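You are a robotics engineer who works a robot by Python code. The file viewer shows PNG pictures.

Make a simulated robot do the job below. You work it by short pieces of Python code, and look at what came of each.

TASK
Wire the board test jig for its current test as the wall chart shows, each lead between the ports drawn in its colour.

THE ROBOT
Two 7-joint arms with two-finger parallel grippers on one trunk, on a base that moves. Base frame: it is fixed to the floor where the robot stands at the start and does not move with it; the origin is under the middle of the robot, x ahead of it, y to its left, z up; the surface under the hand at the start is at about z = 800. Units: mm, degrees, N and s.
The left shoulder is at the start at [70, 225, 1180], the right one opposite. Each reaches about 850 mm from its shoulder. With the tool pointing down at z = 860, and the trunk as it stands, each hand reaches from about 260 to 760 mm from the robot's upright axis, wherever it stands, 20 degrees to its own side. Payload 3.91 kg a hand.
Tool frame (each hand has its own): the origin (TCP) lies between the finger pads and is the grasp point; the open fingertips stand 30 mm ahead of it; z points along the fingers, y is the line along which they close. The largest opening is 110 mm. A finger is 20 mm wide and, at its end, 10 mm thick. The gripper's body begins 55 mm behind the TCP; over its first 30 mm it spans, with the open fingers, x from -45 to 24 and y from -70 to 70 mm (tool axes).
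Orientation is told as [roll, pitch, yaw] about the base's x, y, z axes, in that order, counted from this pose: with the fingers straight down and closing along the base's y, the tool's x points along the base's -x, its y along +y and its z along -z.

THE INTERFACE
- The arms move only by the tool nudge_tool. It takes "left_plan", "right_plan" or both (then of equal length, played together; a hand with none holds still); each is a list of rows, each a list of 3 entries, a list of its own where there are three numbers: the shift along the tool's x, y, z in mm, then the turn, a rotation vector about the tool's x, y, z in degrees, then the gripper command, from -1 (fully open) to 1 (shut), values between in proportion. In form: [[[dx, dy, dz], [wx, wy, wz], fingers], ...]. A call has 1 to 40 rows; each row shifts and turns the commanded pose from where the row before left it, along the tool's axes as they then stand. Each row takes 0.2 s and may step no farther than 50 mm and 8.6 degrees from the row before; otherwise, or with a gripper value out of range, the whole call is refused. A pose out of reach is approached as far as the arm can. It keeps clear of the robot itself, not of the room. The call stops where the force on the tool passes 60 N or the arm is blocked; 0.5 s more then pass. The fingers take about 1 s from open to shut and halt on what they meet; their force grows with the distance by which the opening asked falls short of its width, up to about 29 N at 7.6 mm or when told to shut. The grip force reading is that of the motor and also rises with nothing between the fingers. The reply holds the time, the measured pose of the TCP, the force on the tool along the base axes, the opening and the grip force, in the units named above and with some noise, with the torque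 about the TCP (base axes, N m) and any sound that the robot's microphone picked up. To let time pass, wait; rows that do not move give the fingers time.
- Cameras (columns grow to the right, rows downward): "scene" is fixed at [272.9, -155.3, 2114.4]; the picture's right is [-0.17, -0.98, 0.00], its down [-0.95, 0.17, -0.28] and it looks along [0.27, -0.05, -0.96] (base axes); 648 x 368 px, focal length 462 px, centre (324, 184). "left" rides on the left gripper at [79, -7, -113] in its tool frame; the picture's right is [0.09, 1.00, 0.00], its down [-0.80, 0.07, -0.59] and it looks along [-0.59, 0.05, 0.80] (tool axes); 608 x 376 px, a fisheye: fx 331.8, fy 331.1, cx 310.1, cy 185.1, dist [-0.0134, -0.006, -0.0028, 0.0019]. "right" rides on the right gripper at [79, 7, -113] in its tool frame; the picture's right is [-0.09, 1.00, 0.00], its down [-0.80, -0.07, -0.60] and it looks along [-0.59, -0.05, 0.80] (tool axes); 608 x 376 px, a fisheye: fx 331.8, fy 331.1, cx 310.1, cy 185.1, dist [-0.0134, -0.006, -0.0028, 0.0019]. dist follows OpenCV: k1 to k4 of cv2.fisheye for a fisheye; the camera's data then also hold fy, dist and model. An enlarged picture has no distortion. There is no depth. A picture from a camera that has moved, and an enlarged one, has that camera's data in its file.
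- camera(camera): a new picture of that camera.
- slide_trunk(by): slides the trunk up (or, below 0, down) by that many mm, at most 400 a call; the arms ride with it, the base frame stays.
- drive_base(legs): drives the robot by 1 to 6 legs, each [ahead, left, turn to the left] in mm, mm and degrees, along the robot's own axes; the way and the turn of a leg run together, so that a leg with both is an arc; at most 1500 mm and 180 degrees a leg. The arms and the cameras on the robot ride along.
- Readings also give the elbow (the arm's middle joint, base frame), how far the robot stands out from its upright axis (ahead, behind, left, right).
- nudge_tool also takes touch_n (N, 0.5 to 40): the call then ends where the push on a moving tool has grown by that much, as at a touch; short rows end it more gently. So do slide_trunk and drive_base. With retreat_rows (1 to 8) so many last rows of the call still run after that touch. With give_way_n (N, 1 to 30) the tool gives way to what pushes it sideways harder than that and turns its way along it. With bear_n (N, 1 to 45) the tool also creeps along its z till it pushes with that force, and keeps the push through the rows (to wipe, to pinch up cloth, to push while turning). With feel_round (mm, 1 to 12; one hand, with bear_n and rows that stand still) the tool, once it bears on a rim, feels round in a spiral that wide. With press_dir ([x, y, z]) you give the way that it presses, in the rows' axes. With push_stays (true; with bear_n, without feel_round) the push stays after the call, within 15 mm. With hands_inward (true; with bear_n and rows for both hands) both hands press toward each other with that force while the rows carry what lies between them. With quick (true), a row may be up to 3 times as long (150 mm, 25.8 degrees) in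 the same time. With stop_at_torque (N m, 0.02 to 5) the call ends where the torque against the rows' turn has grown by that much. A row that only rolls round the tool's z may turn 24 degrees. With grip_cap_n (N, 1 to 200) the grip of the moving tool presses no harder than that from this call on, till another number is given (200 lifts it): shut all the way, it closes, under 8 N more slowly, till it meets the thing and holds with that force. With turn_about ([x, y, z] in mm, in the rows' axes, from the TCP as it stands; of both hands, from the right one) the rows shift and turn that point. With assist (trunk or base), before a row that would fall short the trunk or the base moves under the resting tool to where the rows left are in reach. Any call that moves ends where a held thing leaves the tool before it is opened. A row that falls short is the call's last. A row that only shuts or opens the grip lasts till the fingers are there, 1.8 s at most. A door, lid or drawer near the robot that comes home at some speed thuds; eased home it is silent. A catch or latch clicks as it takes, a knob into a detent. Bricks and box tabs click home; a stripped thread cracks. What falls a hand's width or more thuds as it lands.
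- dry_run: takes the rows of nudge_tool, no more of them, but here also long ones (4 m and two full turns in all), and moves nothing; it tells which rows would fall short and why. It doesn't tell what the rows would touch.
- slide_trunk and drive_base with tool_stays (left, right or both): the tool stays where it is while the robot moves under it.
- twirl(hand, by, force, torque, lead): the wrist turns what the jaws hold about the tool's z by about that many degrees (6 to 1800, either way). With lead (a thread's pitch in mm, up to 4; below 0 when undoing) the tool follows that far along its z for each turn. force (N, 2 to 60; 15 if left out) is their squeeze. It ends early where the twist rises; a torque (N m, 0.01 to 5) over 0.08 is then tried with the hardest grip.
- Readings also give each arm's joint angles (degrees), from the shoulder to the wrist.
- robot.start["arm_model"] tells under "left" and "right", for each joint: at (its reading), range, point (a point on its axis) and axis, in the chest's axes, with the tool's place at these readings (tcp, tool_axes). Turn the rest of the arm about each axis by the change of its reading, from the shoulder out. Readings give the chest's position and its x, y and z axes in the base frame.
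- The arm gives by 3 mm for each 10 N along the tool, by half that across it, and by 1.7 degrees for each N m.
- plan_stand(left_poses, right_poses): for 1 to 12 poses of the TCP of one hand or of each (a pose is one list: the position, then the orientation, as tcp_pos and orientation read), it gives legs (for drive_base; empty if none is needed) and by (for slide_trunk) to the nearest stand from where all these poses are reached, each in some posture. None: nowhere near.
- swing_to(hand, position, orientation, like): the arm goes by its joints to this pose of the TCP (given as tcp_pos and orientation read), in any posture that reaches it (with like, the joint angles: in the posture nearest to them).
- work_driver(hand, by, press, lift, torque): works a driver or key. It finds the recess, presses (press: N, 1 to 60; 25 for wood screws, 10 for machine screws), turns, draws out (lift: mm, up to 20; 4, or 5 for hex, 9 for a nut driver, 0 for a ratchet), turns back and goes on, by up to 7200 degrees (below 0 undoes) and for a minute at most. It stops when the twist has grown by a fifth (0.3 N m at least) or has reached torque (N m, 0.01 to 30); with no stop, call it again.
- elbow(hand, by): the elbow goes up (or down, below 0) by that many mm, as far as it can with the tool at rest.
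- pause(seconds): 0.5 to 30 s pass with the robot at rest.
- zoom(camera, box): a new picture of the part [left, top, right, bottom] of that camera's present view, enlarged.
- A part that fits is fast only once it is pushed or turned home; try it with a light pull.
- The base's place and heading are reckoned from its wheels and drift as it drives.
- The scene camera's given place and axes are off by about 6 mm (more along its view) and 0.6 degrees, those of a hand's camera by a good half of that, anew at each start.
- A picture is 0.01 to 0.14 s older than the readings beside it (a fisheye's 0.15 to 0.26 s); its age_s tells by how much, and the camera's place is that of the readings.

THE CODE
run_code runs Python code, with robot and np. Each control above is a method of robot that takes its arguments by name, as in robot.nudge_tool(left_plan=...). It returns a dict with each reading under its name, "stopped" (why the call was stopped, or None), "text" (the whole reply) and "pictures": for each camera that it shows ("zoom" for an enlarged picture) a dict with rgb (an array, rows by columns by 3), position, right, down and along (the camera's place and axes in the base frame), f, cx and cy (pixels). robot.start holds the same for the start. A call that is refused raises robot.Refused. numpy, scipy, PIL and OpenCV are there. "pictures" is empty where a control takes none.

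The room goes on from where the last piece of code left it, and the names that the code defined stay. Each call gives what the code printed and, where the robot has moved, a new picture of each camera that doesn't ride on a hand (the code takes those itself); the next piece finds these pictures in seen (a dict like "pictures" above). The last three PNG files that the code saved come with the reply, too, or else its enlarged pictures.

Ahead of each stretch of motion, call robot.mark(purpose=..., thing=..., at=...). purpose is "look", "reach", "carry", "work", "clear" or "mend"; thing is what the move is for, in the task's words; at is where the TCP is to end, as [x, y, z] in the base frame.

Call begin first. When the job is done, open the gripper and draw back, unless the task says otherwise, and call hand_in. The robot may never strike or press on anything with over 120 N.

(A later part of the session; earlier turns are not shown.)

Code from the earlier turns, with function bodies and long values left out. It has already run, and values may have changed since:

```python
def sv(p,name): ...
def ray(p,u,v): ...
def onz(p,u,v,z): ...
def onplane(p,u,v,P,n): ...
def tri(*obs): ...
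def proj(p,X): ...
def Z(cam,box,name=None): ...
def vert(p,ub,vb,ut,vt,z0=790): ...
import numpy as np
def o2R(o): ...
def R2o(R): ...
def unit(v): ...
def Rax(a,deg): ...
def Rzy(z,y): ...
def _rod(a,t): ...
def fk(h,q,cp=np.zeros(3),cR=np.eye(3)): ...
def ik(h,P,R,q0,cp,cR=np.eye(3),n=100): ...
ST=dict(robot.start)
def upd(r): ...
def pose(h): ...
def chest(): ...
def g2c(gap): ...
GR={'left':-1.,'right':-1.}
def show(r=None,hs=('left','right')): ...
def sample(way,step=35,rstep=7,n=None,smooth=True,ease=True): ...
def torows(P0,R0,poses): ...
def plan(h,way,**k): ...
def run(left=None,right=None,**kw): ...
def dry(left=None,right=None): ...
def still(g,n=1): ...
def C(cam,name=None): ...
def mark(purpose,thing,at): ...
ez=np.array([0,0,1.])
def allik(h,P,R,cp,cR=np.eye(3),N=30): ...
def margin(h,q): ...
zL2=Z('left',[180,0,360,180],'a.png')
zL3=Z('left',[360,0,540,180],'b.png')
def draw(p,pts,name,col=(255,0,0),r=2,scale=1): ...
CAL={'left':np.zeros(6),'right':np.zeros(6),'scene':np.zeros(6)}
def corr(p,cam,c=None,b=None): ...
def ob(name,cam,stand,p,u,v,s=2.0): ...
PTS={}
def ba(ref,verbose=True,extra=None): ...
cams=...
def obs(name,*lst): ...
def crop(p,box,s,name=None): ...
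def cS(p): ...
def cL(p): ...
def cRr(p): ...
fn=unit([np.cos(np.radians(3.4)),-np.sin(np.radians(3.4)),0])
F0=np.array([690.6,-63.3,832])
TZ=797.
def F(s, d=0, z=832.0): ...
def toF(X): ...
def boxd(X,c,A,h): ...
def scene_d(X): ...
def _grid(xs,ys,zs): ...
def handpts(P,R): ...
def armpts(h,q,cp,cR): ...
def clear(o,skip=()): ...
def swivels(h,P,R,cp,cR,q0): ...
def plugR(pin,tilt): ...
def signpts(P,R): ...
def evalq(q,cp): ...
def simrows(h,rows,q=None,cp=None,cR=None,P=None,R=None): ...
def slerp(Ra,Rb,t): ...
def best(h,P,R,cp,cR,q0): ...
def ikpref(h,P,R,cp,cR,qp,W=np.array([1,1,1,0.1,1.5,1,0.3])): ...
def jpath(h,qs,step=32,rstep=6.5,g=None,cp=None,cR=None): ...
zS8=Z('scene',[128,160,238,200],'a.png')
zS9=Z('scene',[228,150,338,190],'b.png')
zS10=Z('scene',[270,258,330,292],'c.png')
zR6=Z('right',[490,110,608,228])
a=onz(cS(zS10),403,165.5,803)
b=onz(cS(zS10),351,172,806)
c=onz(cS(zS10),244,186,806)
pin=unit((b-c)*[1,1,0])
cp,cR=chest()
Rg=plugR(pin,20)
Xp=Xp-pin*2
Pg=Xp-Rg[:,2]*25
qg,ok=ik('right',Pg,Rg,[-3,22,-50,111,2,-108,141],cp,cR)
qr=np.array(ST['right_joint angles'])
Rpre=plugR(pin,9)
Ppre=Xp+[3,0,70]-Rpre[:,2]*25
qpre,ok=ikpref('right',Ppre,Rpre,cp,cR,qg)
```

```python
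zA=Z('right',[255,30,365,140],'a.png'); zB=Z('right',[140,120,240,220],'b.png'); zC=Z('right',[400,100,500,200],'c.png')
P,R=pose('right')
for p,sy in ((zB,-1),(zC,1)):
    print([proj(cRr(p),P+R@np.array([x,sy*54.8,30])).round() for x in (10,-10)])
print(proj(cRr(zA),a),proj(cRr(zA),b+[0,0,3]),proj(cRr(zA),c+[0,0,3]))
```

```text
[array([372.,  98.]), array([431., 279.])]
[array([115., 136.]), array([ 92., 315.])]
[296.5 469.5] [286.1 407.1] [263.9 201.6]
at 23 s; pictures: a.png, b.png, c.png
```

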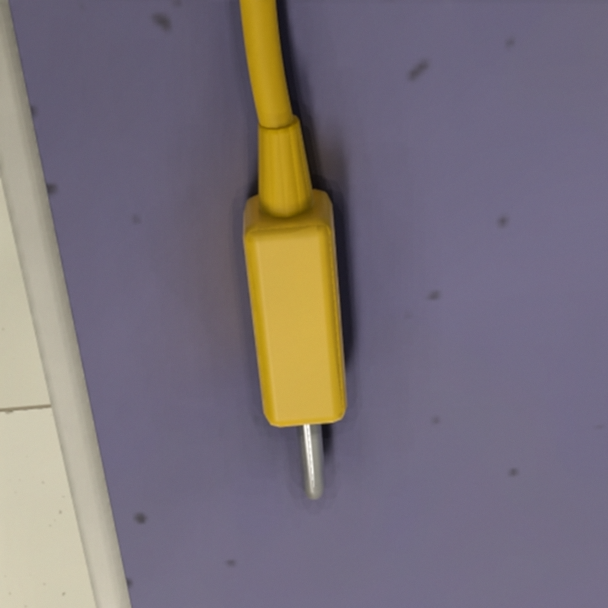

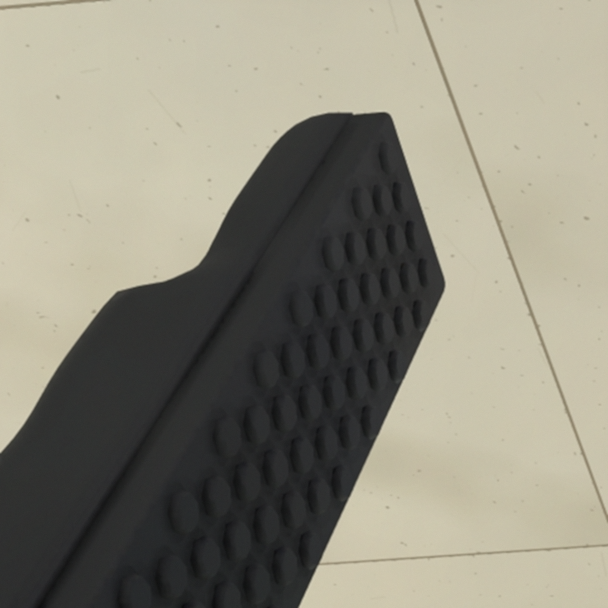

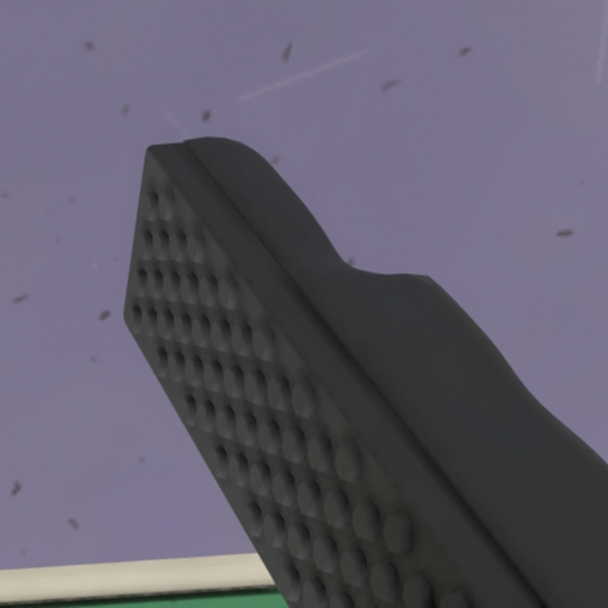

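```python
def strip(p): return {k:x for k,x in p.items() if k!='rgb'}
CAMT={'right':dict(position=np.array([79,7,-113.]),right=np.array([-0.09,1,0]),down=np.array([-0.8,-0.07,-0.6]),along=np.array([-0.59,-0.05,0.8]))}
def intool(p,h='right'):
    P,R=pose(h); q=strip(p); q.update(position=R.T@(np.array(p['position'])-P),right=R.T@p['right'],down=R.T@p['down'],along=R.T@p['along']); return q
print({k:np.round(v,4).tolist() for k,v in intool(zB).items() if k in('position','right','down','along')})
FING=[(intool(zB),389,113,[10,-54.8,30]),(intool(zB),446,286,[-10,-54.8,30]),(intool(zC),148,146,[10,54.8,30]),(intool(zC),123,318,[-10,54.8,30])]
def extra(cs,X):
    r=[]
    for p,u,v,T in FING: r+=list((proj(corr(p,'right',cs['right']),T)-[u,v])/6)
    zs=[X[n][2] for n in ('BAT+','BAT-','USB','minus','plus','COM','10A') if n in X]; r+=list((np.array(zs)-np.mean(zs))/0.5)
    zs=[X[n][2] for n in X if n.startswith('t_')]+[X[n][2]-1 for n in('blue_fl','blue_fr')]; r+=list((np.array(zs)-np.mean(zs))/0.7)
    return r
# speckles on the mat: match the hand picture to the scene picture through the table plane
spA=[(161,21),(417,70),(503,221),(434,296),(513,471),(140,518),(231,563),(436,420),(510,42)]
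for uv in spA: print(uv,proj(cS(zS10),onz(cRr(zA),*uv,TZ)).round())
zD=Z('right',[510,120,608,300],'a.png')
Z('right',[0,0,300,300],'b.png')
```

```text
{'position': [78.102, 6.9406, -112.4619], 'right': [-0.0871, 0.9962, -0.0037], 'down': [-0.7998, -0.0721, -0.5958], 'along': [-0.5937, -0.0489, 0.8032]}
(161, 21) [184. 238.]
(417, 70) [203. 118.]
(503, 221) [274.  69.]
(434, 296) [314.  99.]
(513, 471) [417.  45.]
(140, 518) [453. 256.]
(231, 563) [483. 203.]
(436, 420) [386.  91.]
(510, 42) [190.  77.]
at 23 s; pictures: a.png, b.png
```

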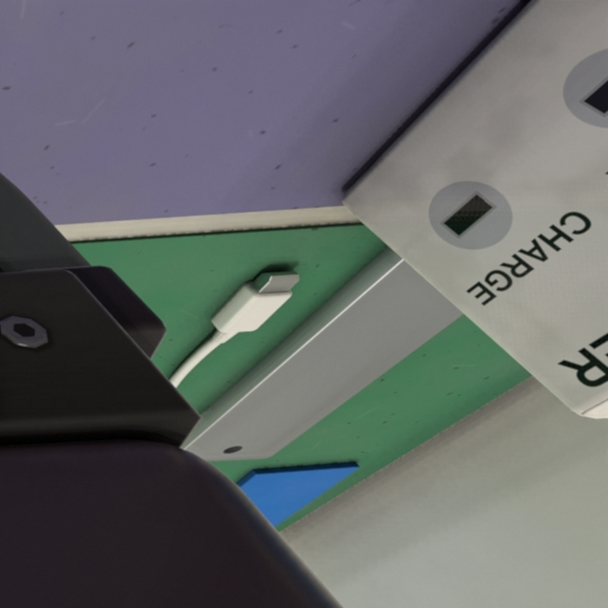

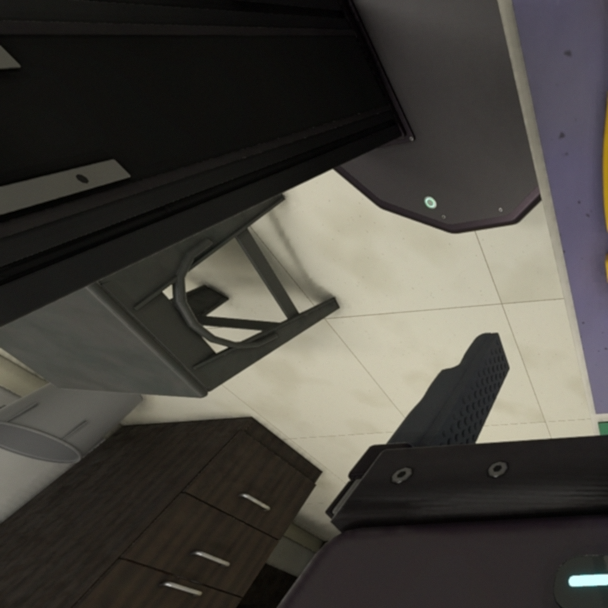

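```python
zE=Z('right',[0,0,300,300])
print('stool',[onz(cRr(zE),u,v,0) for u,v in [(338,303),(283,200)]],'cab',onz(cRr(zE),322,478,0))
for i in range(4):
    r=robot.camera(camera='right'); p=r['pictures']['right']; print(r.get('right_tcp_pos'),r.get('right_orientation'),p['position'],np.round(p['along'],4).tolist())
cams.update({id(zA):('right',1),id(zD):('right',1),id(zR6):('right',1)})
obs('t_1',(zA,161,21),(zS10,171,248)); obs('t_2',(zA,417,70),(zS10,190,130)); obs('t_3',(zA,503,221),(zS10,260,81)); obs('t_4',(zA,434,296),(zS10,300,111)); obs('t_5',(zA,513,471),(zS10,401,57)); obs('t_6',(zA,140,518),(zS10,436,266))
obs('ytip0',(zA,314.5,499),(zS10,403,165.5))
obs('CHARGE',(zD,469,214),(zS9,528,167),(zL2,148,265))
obs('hole_r',(zD,233,450))
obs('BAT+',(zS9,203,207)); obs('BAT-',(zS9,104.5,219)); obs('USB',(zS9,301,195)); obs('minus',(zS8,570,175.5))
obs('plus',(zS8,405,195.5),(zL3,104,382)); obs('COM',(zS8,282.5,211),(zL3,176,393)); obs('10A',(zS8,191,222),(zL3,227,400))
ba(ref=1,extra=extra)
print([ (proj(corr(p,'right'),T)-[u,v]).round() for p,u,v,T in FING])
```

```text
stool [array([-553.4, -482.2,   -0. ]), array([-481.4, -187.4,   -0. ])] cab [-1372.1 -1422.9     0. ]
None None [408.1 -16.2 996.9] [-0.0913, -0.7068, -0.7015]
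None None [408.1 -16.2 996.9] [-0.0913, -0.7068, -0.7015]
None None [408.1 -16.2 996.9] [-0.0913, -0.7068, -0.7015]
None None [408.1 -16.2 996.9] [-0.0913, -0.7068, -0.7015]
left [-0.1, 0.08, 0.02, -1.81, -2.39, -0.52]
right [0.27, -0.09, -0.05, -2.43, 0.92, 2.55]
scene [-0.18, 0.68, 0.4, 1.91, 3.23, 9.54]
stands {0: array([ 0.6, -0.4,  0. ])}
10A [705.7 223.6 831.1] [0.2, 0.2]
BAT+ [689.6 -66.9 831.1] [0.5, 0.5, 0.3, 0.1, 0.3]
BAT- [692.6 -19.  831.1] [0.6, 0.7, 0.5, 0.2]
CHARGE [ 680.5 -227.4  833.2] [0.0, 0.1, 0.1]
COM [703.4 180.1 831.1] [0.3, 0.3]
DATA [ 682.7 -176.5  833.3] [0.3, 0.7, 0.2]
H1 [ 607.  -403.4  799.2] [0.7, 0.6, 1.6, 0.8, 0.1]
H2 [ 512.4 -488.9  798.1] [0.8, 1.4, 0.7]
USB [ 687.4 -115.   831.1] [0.7, 0.9, 0.3, 0.2]
blkplug [ 641.4 -426.4  801. ] [0.6, 0.5, 1.0, 0.9, 0.1]
blue_br [ 837.9 -625.5  801.4] [0.5, 0.7, 0.9, 0.9]
blue_fl [ 780.6 -502.9  797.9] [0.5, 0.9, 0.9, 0.5]
blue_fr [ 780.7 -625.1  797.9] [1.0, 0.3, 0.9, 0.5]
dc_tfl [703.2 145.1 942.5] [0.2, 0.1, 0.3]
hole_l [ 750.1 -296.2  803.7] [0.6, 0.4, 0.2, 0.5]
hole_r [ 740.4 -456.4  804.6] [0.2, 0.3, 0.5, 0.3, 0.6]
jig_tfl [695.8   6.3 878.9] [0.6, 0.4, 0.5, 0.6]
knob [ 595.2 -650.7  804.6] [0.3, 0.1, 0.3, 0.4]
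minus [695.8  41.2 831.1] [0.3, 0.1, 0.2, 0.2]
plus [700.  120.5 831.1] [0.2, 0.1]
redplug [ 741.2 -517.5  802.6] [0.8, 0.7, 0.3, 0.1]
s_bl [491.4 263.1 803.3] [0.0, 0.2, 0.3]
s_br [ 417.8 -149.6  803.7] [0.5, 0.4, 0.3]
s_fr [ 606.7 -182.6  800.6] [0.2, 0.4, 0.4]
s_tl [ 638.8  239.2 1060.5] [0.9, 0.8, 0.7]
s_tr [ 566.8 -174.5 1061.8] [1.0, 0.6, 0.5, 0.2]
stud [ 445.4 -490.   810.7] [0.5, 0.9, 0.6]
t_1 [381.8 -82.5 796.9] [0.0, 0.1]
t_2 [410.7 -92.3 796.9] [0.0, 0.1]
t_3 [ 419.8 -112.2  796.9] [0.0, 0.1]
t_4 [ 410.2 -121.1  796.9] [0.0, 0.1]
t_5 [ 419.1 -149.3  796.9] [0.0, 0.1]
t_6 [ 364.8 -149.1  797. ] [0.1, 0.2]
whtplug [ 682.2 -319.5  802.8] [0.3, 0.3, 0.2, 0.2]
ytip0 [ 390.9 -145.2  803.7] [0.2, 0.1, 0.3, 0.1, 0.2]
[array([ 2., -6.]), array([3., 3.]), array([-2., -2.]), array([-3.,  7.])]
at 23 s; pictures: 087_zoom.png
```

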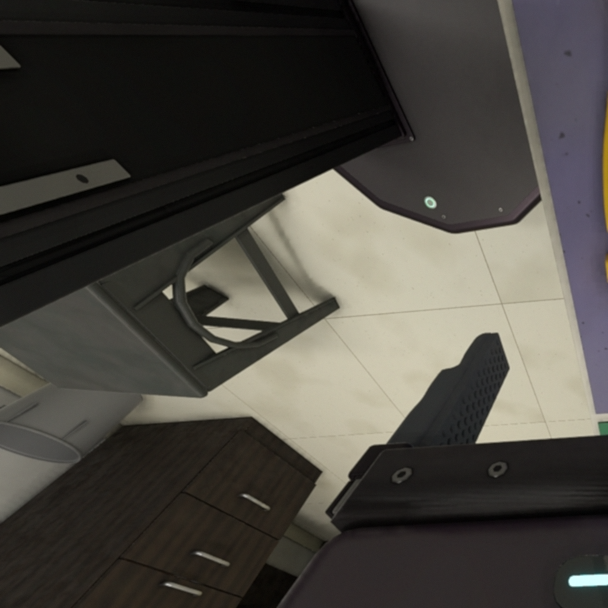

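```python
F0=np.array([689.6,-66.9,831.1]); 
ang=np.degrees(np.arctan2(705.7-680.5,223.6+227.4)); print(ang); fn=np.array([np.cos(np.radians(ang)),-np.sin(np.radians(ang)),0]); fw=np.cross(ez,fn)
PORT={k:PTS[k].copy() for k in('10A','COM','plus','minus','BAT-','BAT+','USB','CHARGE')}
def graspat(front,pin,tilt,back=17,clr=1.3):
    R=plugR(pin,tilt); Xt=np.array(front,float)-unit(pin)*back; Xt[2]=TZ+clr+10*np.sin(np.radians(tilt))
    return Xt-30*R[:,2],R
p=cRr(zA)
fr=onz(p,306,425,809); re=onz(p,288,229,809); tip=onz(p,314.5,499,803); rl=onz(p,279,125,803)
print(fr,re,tip,rl,np.linalg.norm(fr-re), np.linalg.norm(onz(p,248,330,808)-onz(p,342,325,808)))
pin=unit((tip-rl)*[1,1,0]); print(np.degrees(np.arctan2(pin[1],pin[0])),np.degrees(np.arctan2(*(fr-re)[[1,0]])))
Pg,Rg=graspat(fr,pin,20)
rows=plan('right',[(Pg+[0,0,22],slerp(pose('right')[1],Rg,0.8),g2c(36)),(Pg,Rg,g2c(32))],step=14)
print(len(rows)); t=dry(right=rows); print(t)
if t.startswith('every'):
    mark('reach','yellow lead',Pg)
    r=run(right=rows); show(r,('right',)); print(Pg,R2o(Rg))
    zA2=Z('right',[240,60,380,200],'a.png')
```

```text
3.1981237908623625
[ 391.8 -130.3  809. ] [ 393.4 -103.7  809. ] [ 390.9 -145.7  803. ] [393.9 -93.8 803. ] 26.599911450707786 11.81858214826095
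-93.29273065586588 -93.48422746353258
7
every row is in reach
t 25.1 stopped None base [102.3, 0.5, -0.1] chest [106.0, -1.3, 1299.0]
right [393.3, -103.0, 832.0] [0.0, -20.1, -93.2] F [-1.0, -2.3, 7.5] T [-0.12, 0.07, 0.0] gap 32.4 gf 0.2 
   q [-1.9, 21.8, -50.7, 110.9, 1.4, -109.0, 142.9] el [177.3, -323.6, 1012.2]
[ 393.4 -103.1  829.9] [  0.  -20.  -93.3]
at 25 s; pictures: scene, a.png
```

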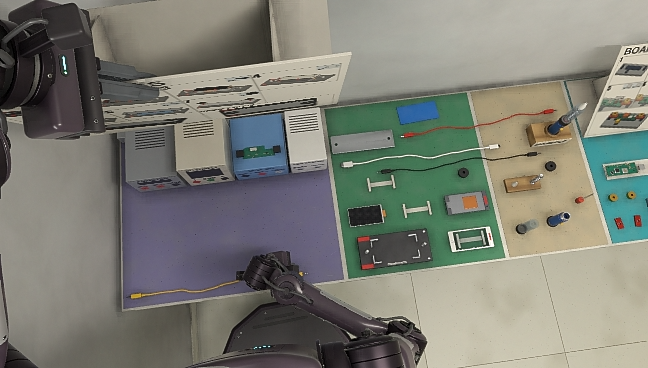

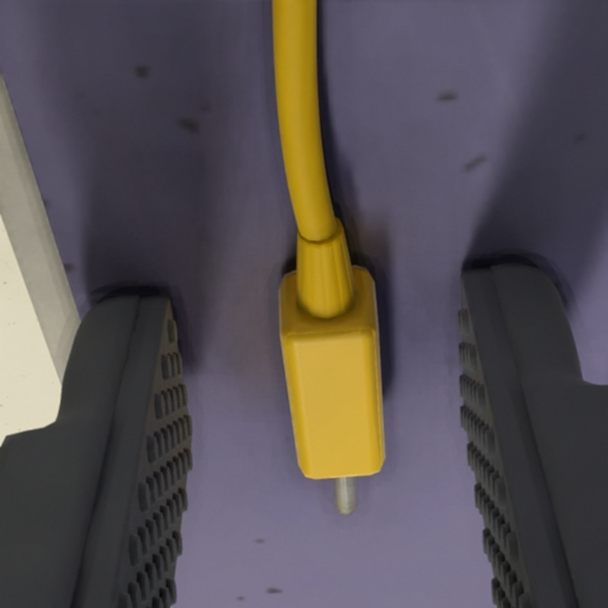

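```python
for n in ('t_1','t_2','t_3','t_4','t_5','ytip0'): print(n,proj(cRr(zA2),PTS[n]).round())
P,R=pose('right')
mark('reach','yellow lead',P+[0,0,0.5])
r=run(right=[[[float(v) for v in R.T@np.array([0.5,0,2.6])],[0,0,0],g2c(22)],[[0,0,0],[0,0,0],1]]); show(r,('right',))
zA3=Z('right',[240,60,380,200],'a.png')
```

```text
t_1 [183. 122.]
t_2 [469. 161.]
t_3 [553. 284.]
t_4 [474. 344.]
t_5 [545. 472.]
ytip0 [344. 515.]
t 26.0 stopped None base [102.4, 0.5, -0.1] chest [106.2, -0.9, 1298.6]
right [394.4, -100.6, 832.4] [0.0, -20.1, -93.2] F [-0.3, 0.6, 0.2] T [-0.03, -0.01, 0.0] gap 9.8 gf 29.0 
   q [-1.7, 21.6, -50.8, 110.8, 1.4, -109.2, 143.0] el [178.7, -323.1, 1017.6]
at 26 s; pictures: scene, a.png
```

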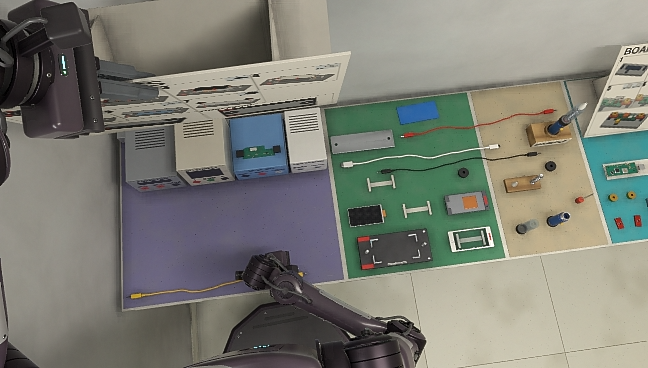

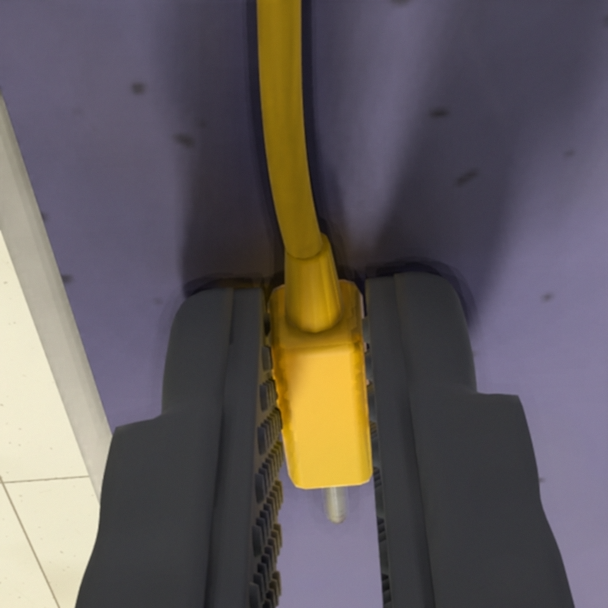

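```python
cams.update({id(zA2):('right',1),id(zA3):('right',1)})
obs('t_1',(zA2,188,125),(zA3,183.5,140)); obs('t_2',(zA2,476,162),(zA3,467,178)); obs('t_3',(zA3,547,297))
def extra(cs,X):
    r=[]
    for p,u,v,T in FING: r+=list((proj(corr(p,'right',cs['right']),np.array(T)*[0.97,55.6/54.8,1])-[u,v])/8)
    zs=[X[n][2] for n in ('BAT+','BAT-','USB','minus','plus','COM','10A') if n in X]; r+=list((np.array(zs)-np.mean(zs))/0.5)
    zs=[X[n][2] for n in X if n.startswith('t_')]+[X[n][2]-1 for n in('blue_fl','blue_fr')]; r+=list((np.array(zs)-800.2)/0.7)
    return r
ba(ref=1,extra=extra,verbose=False); print(CAL)
print([ (proj(corr(p,'right'),np.array(T)*[0.97,55.6/54.8,1])-[u,v]).round() for p,u,v,T in FING])
PORT={k:PTS[k].copy() for k in('10A','COM','plus','minus','BAT-','BAT+','USB','CHARGE')}; print(PORT,PTS['t_1'],PTS['ytip0'])
TZ=800.2; F0=PORT['BAT+'].copy()
P,R=pose('right')
tip=onz(cRr(zA3),336.5,518,TZ+6); fr=onz(cRr(zA3),332,487,TZ+12); re=onz(cRr(zA3),317,348,TZ+12)
TIP=R.T@(tip-P); print('tip tool',TIP,R.T@(fr-P),R.T@(re-P))
PIN=R.T@unit((fr-re)*[1,1,0]); print(PIN.round(3).tolist())
```

```text
{'left': array([-0.2,  0.1,  0.2, -1.5, -0.9, -2.7]), 'right': array([ 0.2,  0.1,  0.2, -3.1,  1. ,  0.8]), 'scene': array([-0.2,  0.6,  0.5,  1.9,  3.2,  8.3])}
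[array([ 0., -1.]), array([0., 1.]), array([-1., -0.]), array([-1.,  1.])]
{'10A': array([706.3, 223.8, 835.9]), 'COM': array([703.8, 180.4, 835.9]), 'plus': array([700.3, 120.9, 835.9]), 'minus': array([695.9,  41.9, 836. ]), 'BAT-': array([692.6, -18.3, 835.9]), 'BAT+': array([689.5, -66.1, 835.9]), 'USB': array([ 687.2, -114.1,  835.9]), 'CHARGE': array([ 680.5, -226.3,  836.3])} [382.6 -81.  800.1] [ 391.4 -143.3  806.7]
tip tool [-31.3  -1.   39.4] [-18.8  -0.9  28.4] [ 5.6 -0.8 19.5]
[-0.939, -0.002, 0.344]
at 26 s; pictures: none, as the robot has not moved
```

```python
def Rins(PINt):
    """tool orientation that lays the held plug's pin along the faces' normal"""
    y=np.array([0,1.,0]); a=unit(PINt); y=unit(y-a*(y@a)); A=np.c_[a,y,np.cross(a,y)]
    return np.c_[fn,fw,ez]@A.T
def tippose(X,R): return np.array(X)-R@TIP
def checkrows(h,rows,every=3):
    cp,cR=chest(); sim=simrows(h,rows); worst=None
    for i,(q,ok,p,r_,pts) in enumerate(sim):
        o,_=armpts(h,q,cp,cR); c=clear(o)[0]
        if worst is None or c<worst: worst=c
        if i%every==0 or i==len(sim)-1: print(i,ok,q.round(),p.round(),'el',pts[3].round(),c)
    print('worst',worst)
INST={'usb':(-188,-85,903),'jig':(-74,73,884),'dc':(85,213,947),'amm':(224,361,905)}
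FA=np.c_[fn,fw,ez]
Ri=Rins(PIN); print(R2o(Ri))
Pp=tippose(PORT['BAT+']-fn*10,Ri)
way=[(P+[12,0,28],slerp(R,Ri,0.1)),(np.array([500,-90,885.]),slerp(R,Ri,0.62)),(Pp-fn*40+[0,0,6],Ri),(Pp,Ri)]
rows=plan('right',way,step=24); checkrows('right',rows); t=dry(right=rows); print(t)
if t.startswith('every'):
    mark('carry','yellow lead',Pp)
    r=run(right=rows); show(r,('right',)); print(Pp)
    zP=Z('right',[270,120,370,220],'a.png'); R8=C('right','b.png')
```

```text
[  0.  -20.1  -3.1]
0 True [  -1.   22.  -51.  112.    0. -110.  141.] [396. -99. 842.] el [ 178. -321. 1015.] (85, 'body', 'table')
3 True [   1.   22.  -48.  114.   -7. -109.  127.] [429. -96. 868.] el [ 192. -320. 1015.] (110, 'body', 'table')
6 True [   3.   20.  -44.  114.  -14. -104.  111.] [468. -92. 878.] el [ 202. -315. 1015.] (120, 'body', 'table')
9 True [  5.  18. -39. 110. -22. -97.  94.] [512. -84. 883.] el [ 211. -302. 1012.] (126, 'body', 'table')
12 True [  9.  13. -33. 101. -30. -88.  77.] [567. -67. 874.] el [ 237. -280. 1011.] (92, 'body', 'dc')
15 True [ 17.   9. -31.  89. -35. -80.  69.] [624. -60. 865.] el [ 277. -262. 1020.] (44, 'body', 'dc')
16 True [ 19.   9. -31.  86. -35. -79.  68.] [634. -60. 863.] el [ 284. -260. 1023.] (35, 'body', 'dc')
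worst (35, 'body', 'dc')
every row is in reach
t 29.9 stopped None base [102.3, 0.5, -0.1] chest [106.9, -1.6, 1298.6]
right [637.6, -64.9, 863.2] [0.2, -20.2, -3.3] F [0.2, -0.2, 0.0] T [0.01, -0.01, 0.0] gap 9.8 gf 29.0 
   q [18.5, 9.3, -30.2, 87.3, -35.8, -79.3, 68.9] el [283.8, -263.0, 1022.7]
[636.7 -62.3 862.1]
at 30 s; pictures: scene, a.png, b.png
```

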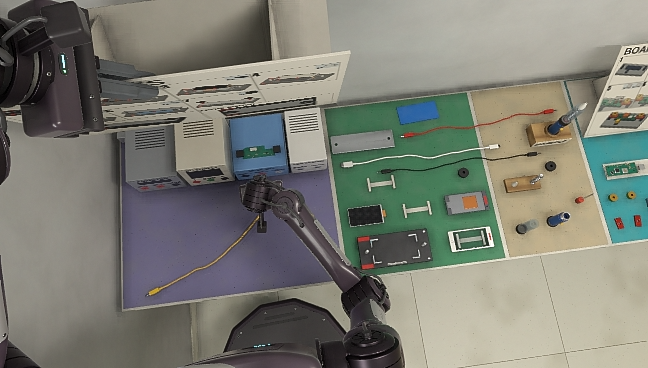

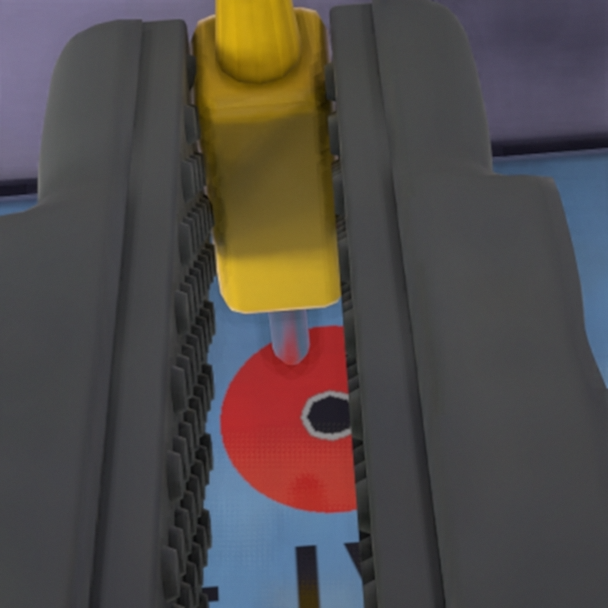

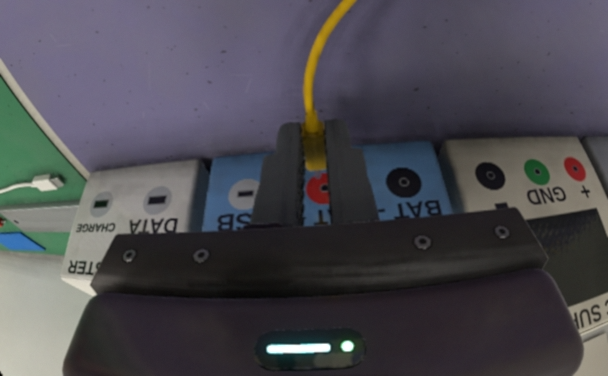

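```python
zP2=Z('right',[370,120,608,230],'a.png'); zP3=Z('right',[70,150,270,240],'b.png')
p=cRr(zP); P,R=pose('right')
print('pred port',proj(p,PORT['BAT+']),'pred tip',proj(p,P+R@TIP))
print(onplane(p,331,415.5,F0,fn))
```

```text
pred port [359.3 409.5] pred tip [329.9 371.3]
[689.4 -69.  836.3]
at 30 s; pictures: a.png, b.png
```

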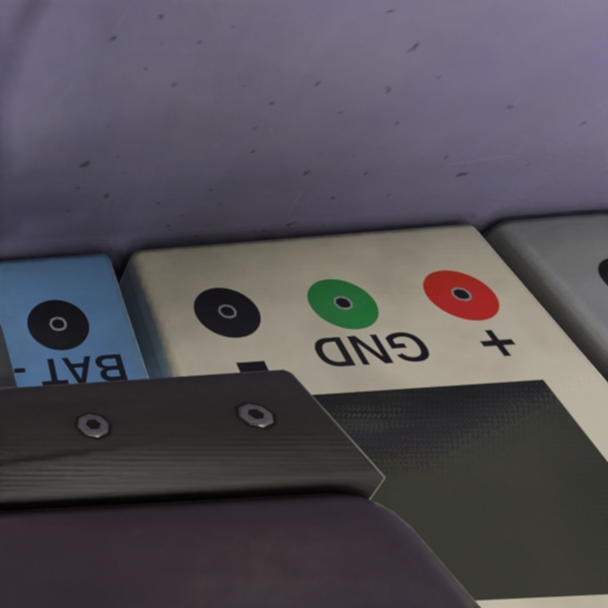

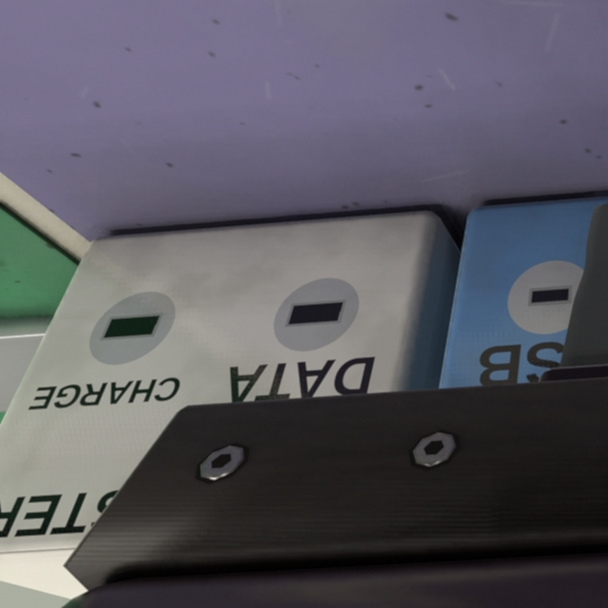

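```python
def camM(p): return np.c_[p['right'],p['down'],p['along']]
def w2c(p,X): return camM(p).T@(np.array(X)-p['position'])
def c2w(p,x): return camM(p)@np.array(x)+p['position']
print({k:np.round(v,4).tolist() for k,v in intool(zP).items() if k in('position','right','down','along')})
TIPC=w2c(cRr(zA3),tip)
p=cRr(zP); print(proj(p,c2w(p,TIPC)),c2w(p,TIPC))
cams.update({id(zP):('right',1),id(zP2):('right',1),id(zP3):('right',1)})
obs('BAT+',(zP,331,415.5)); obs('BAT-',(zP2,58,324)); obs('minus',(zP2,227.5,311.5)); obs('plus',(zP2,461.5,294)); obs('CHARGE',(zP3,132.5,327.5)); obs('DATA',(zP3,316,313.5)); obs('USB',(zP3,550.5,296))
ba(ref=1,extra=extra,verbose=False); print(CAL)
PORT={k:PTS[k].copy() for k in('10A','COM','plus','minus','BAT-','BAT+','USB','CHARGE')}; print(PORT); F0=PORT['BAT+'].copy()
tip=onz(cRr(zA3),336.5,518,TZ+6); TIPC=w2c(cRr(zA3),tip); p=cRr(zP)
for n,q_,uv in (('BAT+',zP,(331,415.5)),('BAT-',zP2,(58,324)),('plus',zP2,(461.5,294)),('CHARGE',zP3,(132.5,327.5))): print(n,proj(cRr(q_),PORT[n])-uv)
print(proj(p,c2w(p,TIPC)),toF(c2w(p,TIPC)),toF(onplane(p,331,415.5,F0,fn)))
```

```text
{'position': [79.8235, 3.3302, -113.6425], 'right': [-0.0878, 0.996, 0.0005], 'down': [-0.7998, -0.0703, -0.5963], 'along': [-0.5938, -0.0528, 0.8028]}
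[290.5 356.3] [676.6 -71.6 837.5]
{'left': array([-0.1,  0. ,  0.3, -3.1, -1. , -1.4]), 'right': array([ 0.3, -0. ,  0.3, -2.3,  1.3,  1.3]), 'scene': array([-0.2,  0.7,  0.7,  1.4,  3.1, 11.5])}
{'10A': array([706.9, 221. , 836.4]), 'COM': array([704.3, 177.7, 836.4]), 'plus': array([700.7, 118.6, 836.5]), 'minus': array([696. ,  39.2, 836.4]), 'BAT-': array([692.4, -20.7, 836.4]), 'BAT+': array([689.2, -68.6, 836.4]), 'USB': array([ 686.6, -116.1,  836.4]), 'CHARGE': array([ 680.1, -227.5,  836.1])}
BAT+ [ 0.7 -0.1]
BAT- [ 0.5 -0. ]
plus [-0.2 -0.3]
CHARGE [ 0.5 -0.2]
[290.5 356.3] [ -3.3  12.3 837.5] [ -0.1  -0.  836.5]
at 30 s; pictures: none, as the robot has not moved
```

```python
def rel(h,*ds,g=None):
    """rows from world shifts"""
    R=pose(h)[1]; return [[[float(v) for v in R.T@np.array(d,float)],[0,0,0],float(GR[h] if g is None else g)] for d in ds]
mark('work','yellow lead into BAT+',pose('right')[0]+fn*26)
d=fw*3.2-ez*1.1+fn*8.5
r=run(right=rel('right',d*0.5,d*0.5)); show(r,('right',))
zP=Z('right',[270,120,370,220],'a.png'); p=cRr(zP)
print(intool(zP)['position'],toF(c2w(p,TIPC)),proj(p,c2w(p,TIPC)),proj(p,PORT['BAT+']))
```

```text
t 30.7 stopped None base [102.3, 0.5, -0.1] chest [106.8, -1.5, 1298.6]
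right [646.2, -59.5, 862.8] [0.2, -20.2, -3.4] F [-0.4, -0.1, -0.1] T [0.0, -0.01, 0.02] gap 9.8 gf 28.8 
   q [20.3, 8.6, -30.9, 84.8, -35.0, -78.7, 68.6] el [290.9, -262.3, 1023.0]
[  77.9    3.7 -111.8] [  2.8   1.6 836. ] [290.5 356.3] [262.7 371.9]
at 31 s; pictures: scene, a.png
```

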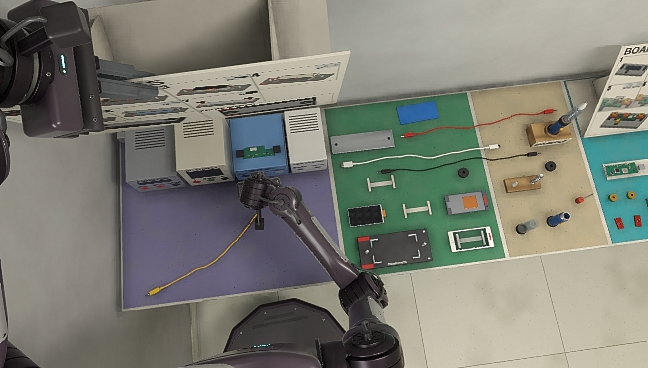

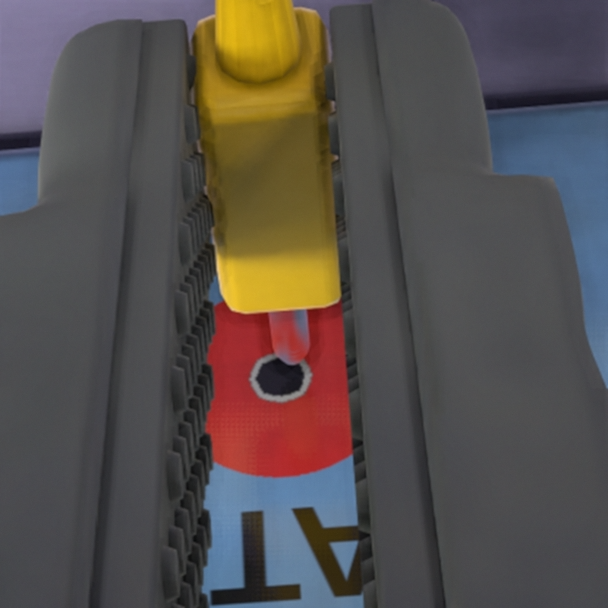

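```python
P0=pose('right')[0]
r=run(right=rel('right',-fw*1.0+fn*0.8,fn*1.5,*[fn*3]*7),touch_n=14); print(r['text']); print(toF(pose('right')[0])-toF(P0))
zP=Z('right',[270,120,370,220],'a.png')
```

```text
time_s: 33.0
left_tcp_pos: [542.3, -7.7, 1671.8]
left_orientation: [-18.3, 28.0, 78.5]
left_wrist_force: [-0.3, 0.3, -2.9]
left_torque: [0.05, 0.2, 0.0]
left_finger_gap: 2.8
left_grip_force: 28.8
left_joint angles: [165.1, -1.3, -137.3, 35.3, -21.5, 103.6, -77.1]
left_elbow: [266.6, 204.4, 1585.0]
right_tcp_pos: [661.2, -64.1, 862.8]
right_orientation: [-0.4, -20.1, -3.7]
right_wrist_force: [1.2, -3.9, 1.8]
right_torque: [-0.13, -0.11, -0.12]
right_finger_gap: 9.8
right_grip_force: 28.4
right_joint angles: [22.9, 7.7, -31.0, 81.2, -34.1, -78.5, 67.7]
right_elbow: [306.0, -255.2, 1032.1]
right joints allow a turn about the tool's z of: [160.0, -350.0]
trunk travel left (down, up): [-794.0, 146.0]
robot x, y, heading: [102.6, 0.5, -0.1]
stands out: [581.0, 265.0, 289.0, 327.0]
chest position: [107.6, -1.8, 1299.0]
chest axes: [[1.0, -0.0021, -0.0035], [0.0021, 1.0, 0.0009], [0.0035, -0.0009, 1.0]]
heard: snap
stopped in row 9 (right hand): the force on the tool changed by as much as was asked; the commanded pose now lies on the row's line, as far along as the tool got
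[ -3.8 -15.2   0. ]
at 33 s; pictures: scene, a.png
```

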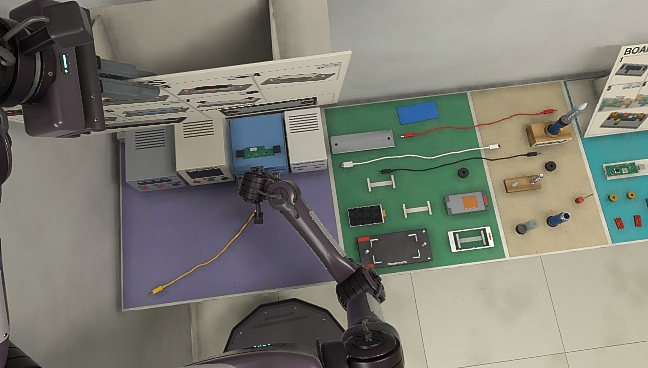

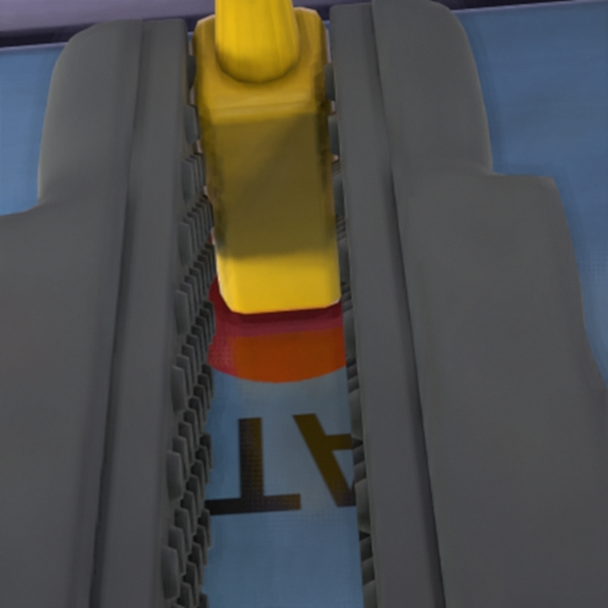

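```python
p=cRr(zP); pa=cRr(zA3)
fr=onz(pa,332,487,TZ+12); re=onz(pa,317,348,TZ+12)
FRC=w2c(pa,fr); PINC=camM(pa).T@unit((fr-re)*[1,1,0]); UPC=camM(pa).T@ez
print(proj(p,c2w(p,FRC)), 'tip-front',(TIPC-FRC)@PINC)
for gap in (0,1,2,3,4,5):
    print(gap,proj(p,c2w(p,FRC+PINC*gap+UPC*(10.8-6))))
print(toF(c2w(p,TIPC)),toF(c2w(p,FRC)))
zz_=Z('scene',[235,160,295,194],'a.png')
Z('left',[300,60,380,140],'b.png')
```

```text
[283.9 311. ] tip-front 15.436834291670218
0 [286.4 356.9]
1 [287.2 363.6]
2 [287.9 370.3]
3 [288.6 376.9]
4 [289.3 383.4]
5 [290.  389.9]
[  0.9 -12.6 836.8] [  1.2   2.9 842.8]
at 33 s; pictures: a.png, b.png
```

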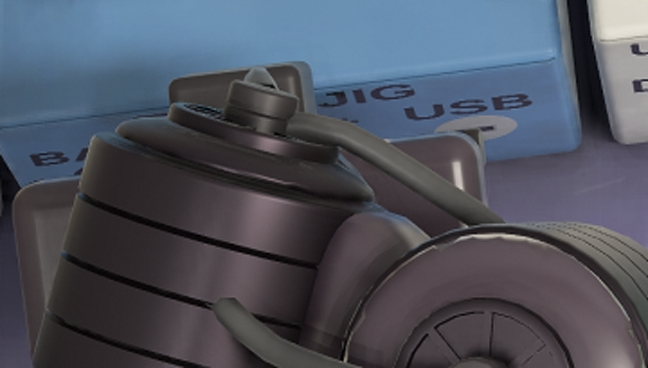

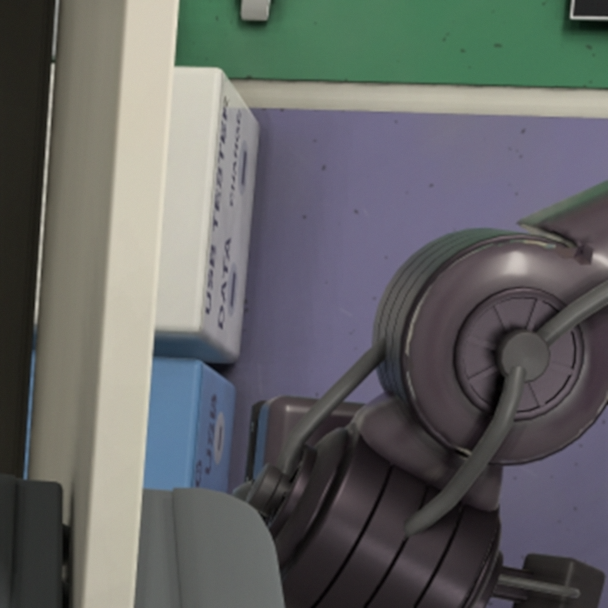

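```python
P0=pose('right')[0]
mark('work','yellow lead into BAT+',P0+fn*2)
r=run(right=rel('right',fn*2-fw*0.7,*[fn*2]*5),touch_n=20); show(r,('right',)); print(r['text'].split('\n')[-2:]); print(toF(pose('right')[0])-toF(P0))
zP=Z('right',[270,120,370,220],'a.png')
```

```text
t 34.9 stopped stopped in row 6 (right hand): the force on the tool changed by as much as was asked; the commanded pose now lies on the row's line, as far along as the tool got base [102.6, 0.5, -0.1] chest [106.0, -1.2, 1298.1]
right [663.5, -64.3, 862.1] [-0.6, -19.6, -3.1] F [-6.5, -3.0, 3.1] T [-0.07, 0.09, -0.06] gap 9.8 gf 29.3 
   q [23.4, 7.1, -30.3, 80.0, -34.5, -78.6, 66.9] el [306.4, -254.3, 1032.1]
['chest axes: [[1.0, -0.002, -0.002], [0.002, 1.0, 0.0005], [0.002, -0.0005, 1.0]]', "stopped in row 6 (right hand): the force on the tool changed by as much as was asked; the commanded pose now lies on the row's line, as far along as the tool got"]
[-0.1 -2.3 -0.7]
at 35 s; pictures: scene, a.png
```

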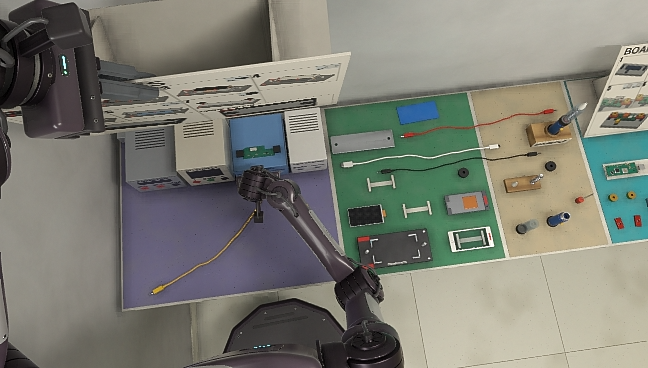

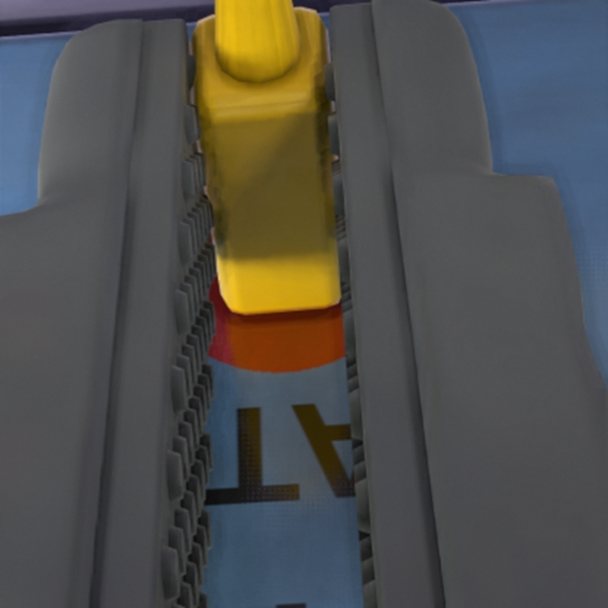

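```python
mark('work','yellow lead in BAT+, light pull',pose('right')[0]-fn*1)
r=run(right=rel('right',-fn*2-fw*0.4,-fn*2+ez*0.4)+still(1,2)); show(r,('right',))
zP=Z('right',[270,120,370,220],'a.png')
```

```text
t 35.7 stopped None base [102.5, 0.5, -0.1] chest [108.0, -1.0, 1297.8]
right [663.1, -64.5, 861.6] [-0.2, -20.5, -3.4] F [2.0, -3.3, 1.8] T [-0.03, -0.05, -0.05] gap 9.8 gf 28.7 
   q [22.8, 8.0, -31.0, 81.4, -33.9, -77.7, 67.3] el [303.4, -257.9, 1030.6]
at 36 s; pictures: scene, a.png
```

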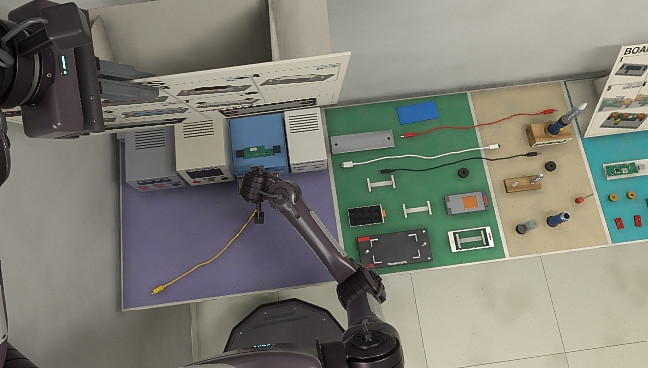

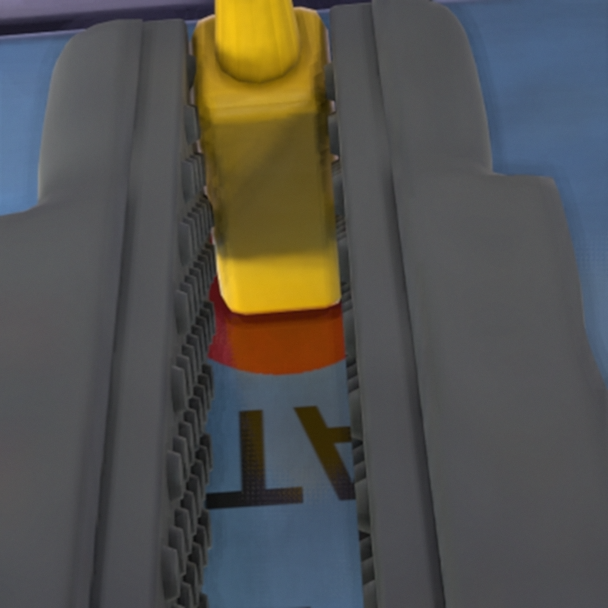

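```python
S3=seen['scene']; zS11=Z('scene',[130,268,190,302],'a.png')
for bx,by,cz in ((164,45,1300),(164,45,1250),(164,45,1210),(189,45,1250)):
    cpx=np.array([bx,by,cz],float); print(cpx)
    for nm,X,pn,tl,qp in [('COM',PORT['COM']-fn*15,fn,27,[41,-10,-57,65,-33,-80,93]),('10A',PORT['10A']-fn*15,fn,27,[46,-18,-60,53,-28,-79,92]),('red2',F(-200,150,806),-fw,27,[-4,29,-22,110,0,-105,117]),('blk2',F(-170,140,806),unit(-fw+0.4*fn),27,[-4,29,-22,110,0,-105,117]),('blk',[641,-426,806],fw,27,[70,50,-117,39,-48,50,5]),('wht2',[670,-520,803],-fw,15,[30,30,19,57,-62,-89,124])]:
        R=plugR(pn,tl); P=np.array(X,float)-R[:,2]*26
        q,ok=ikpref('right',P,R,cpx,np.eye(3),np.array(qp,float)); print('  ',nm,ok,q.round(),round(margin('right',q)),fk('right',q,cpx)[2][3].round())
```

```text
[ 164.   45. 1300.]
   COM True [ 40.  -7. -65.  62. -30. -73.  96.] 16 [ 426. -124. 1079.]
   10A True [ 42. -15. -66.  51. -23. -71.  91.] 8 [ 426.  -80. 1095.]
   red2 True [  -8.   29.  -22.  107.    0. -100.  119.] 15 [ 211. -318. 1036.]
   blk2 True [ -7.  35. -30. 110.  -2. -93. 109.] 22 [ 216. -342. 1050.]
   blk True [  71.   52. -118.   40.  -49.   50.    4.] 29 [ 415. -402. 1227.]
   wht2 True [ 28.  36.   4.  46. -49. -70. 120.] 35 [ 364. -355. 1098.]
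[ 164.   45. 1250.]
   COM True [ 37.  -7. -57.  70. -30. -82.  91.] 16 [ 418. -123. 1023.]
   10A True [ 41. -15. -60.  60. -25. -80.  88.] 8 [ 425.  -85. 1041.]
   red2 True [  -9.   29.  -19.  114.    0. -108.  115.] 7 [ 209. -319.  987.]
   blk2 True [  -9.   34.  -25.  118.   -1. -100.  104.] 15 [ 210. -339.  999.]
   blk True [  81.   58. -122.   50.  -53.   47.    4.] 25 [ 399. -423. 1215.]
   wht2 True [ 28.  34.  14.  53. -58. -81. 123.] 26 [ 364. -349. 1044.]
[ 164.   45. 1210.]
   COM True [ 35.  -9. -53.  76. -26. -88.  82.] 14 [ 410. -117.  978.]
   10A True [ 40. -15. -56.  66. -22. -86.  82.] 8 [421. -83. 999.]
   red2 False [  -9.   29.  -16.  120.    0. -113.  112.] 2 [ 211. -317.  945.]
   blk2 True [  -9.   33.  -22.  123.   -0. -106.  101.] 9 [ 210. -335.  956.]
   blk True [  89.   62. -124.   56.  -58.   46.    4.] 23 [ 388. -433. 1199.]
   wht2 True [ 29.  30.  24.  59. -62. -91. 120.] 22 [ 373. -334.  998.]
[ 189.   45. 1250.]
   COM True [ 34.  -6. -59.  76. -29. -85.  91.] 17 [ 431. -130. 1012.]
   10A True [ 37. -13. -62.  66. -23. -83.  88.] 10 [ 439.  -93. 1028.]
   red2 True [ -14.   31.  -18.  118.    1. -107.  117.] 8 [ 213. -327.  994.]
   blk2 True [ -13.   37.  -25.  122.   -1. -100.  107.] 15 [ 218. -351. 1008.]
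   blk True [  82.   64. -120.   58.  -53.   43.    4.] 27 [ 399. -440. 1222.]
   wht2 True [ 23.  32.  21.  60. -62. -84. 123.] 22 [ 370. -342. 1027.]
at 36 s; pictures: a.png
```

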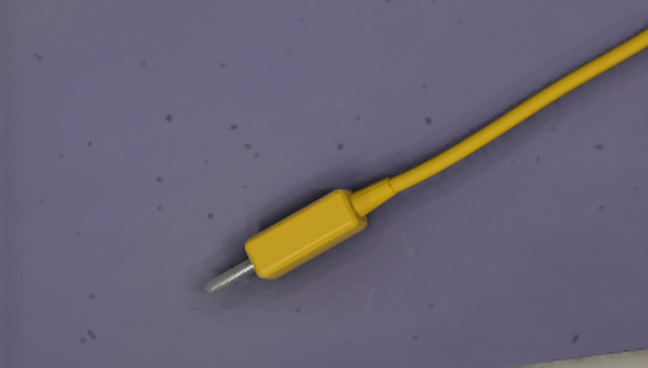

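```python
def plugfrom(p,tuv,ruv,h=6,pl=14):
    t=onz(p,*tuv,TZ+h); e=onz(p,*ruv,TZ+h); pin=unit((t-e)*[1,1,0])
    print('tip',t,'len',round(np.linalg.norm(t-e),1),'yaw',round(np.degrees(np.arctan2(pin[1],pin[0])),1)); return t-pin*pl,pin
def go(h,way,purpose,thing,pre=None,step=26,every=4,at=None,force=False,**kw):
    rows=plan(h,way,step=step,rstep=kw.pop('rstep',7))
    if pre: rows=pre+rows
    checkrows(h,rows,every); t=dry(**{h:rows}); print(len(rows),t)
    if not (t.startswith('every') or force): return None
    mark(purpose,thing,way[-1][0] if at is None else at); r=run(**{h:rows},**kw); show(r,(h,)); return r
fr,pin=plugfrom(cS(zS11),(206,291),(392,186))
Pg,Rg=graspat(fr,pin,27,clr=1.0)
P,R=pose('right')
way=[(P-R[:,2]*42,R),(np.array([560,20,915.]),slerp(R,Rg,0.35)),(Pg+[15,-40,62],slerp(R,Rg,0.92),g2c(34)),(Pg+[0,0,40],Rg)]
GR['right']=g2c(27)
rows=plan('right',way,step=30); checkrows('right',rows); print(dry(right=rows))
```

```text
tip [416.3 289.5 806.2] len 51.3 yaw 109.4
0 True [ 22.   7. -29.  84. -35. -80.  67.] [656. -61. 876.] el [ 300. -252. 1027.] (14, 'body', 'dc')
3 True [ 15.   3. -24.  94. -45. -85.  61.] [618. -35. 907.] el [ 270. -231. 1014.] (67, 'body', 'dc')
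6 True [  9.  -2. -21.  99. -57. -84.  51.] [573.   8. 914.] el [ 241. -204. 1006.] (97, 'body', 'dc')
9 True [  7.  -8. -22.  98. -67. -82.  41.] [534.  61. 912.] el [ 230. -176. 1007.] (99, 'body', 'dc')
12 True [  9. -12. -26.  91. -74. -78.  33.] [498. 120. 906.] el [ 238. -154. 1013.] (130, 'body', 'dc')
15 True [ 14. -16. -32.  81. -78. -73.  24.] [463. 178. 899.] el [ 259. -133. 1024.] (136, 'body', 'table')
18 True [ 21. -20. -41.  67. -71. -65.  10.] [432. 239. 879.] el [ 287. -111. 1043.] (105, 'body', 'wallL')
19 True [ 22. -21. -43.  63. -69. -63.   7.] [428. 250. 873.] el [ 292. -106. 1048.] (92, 'body', 'wallL')
worst (14, 'body', 'dc')
every row is in reach
at 36 s; pictures: scene
```

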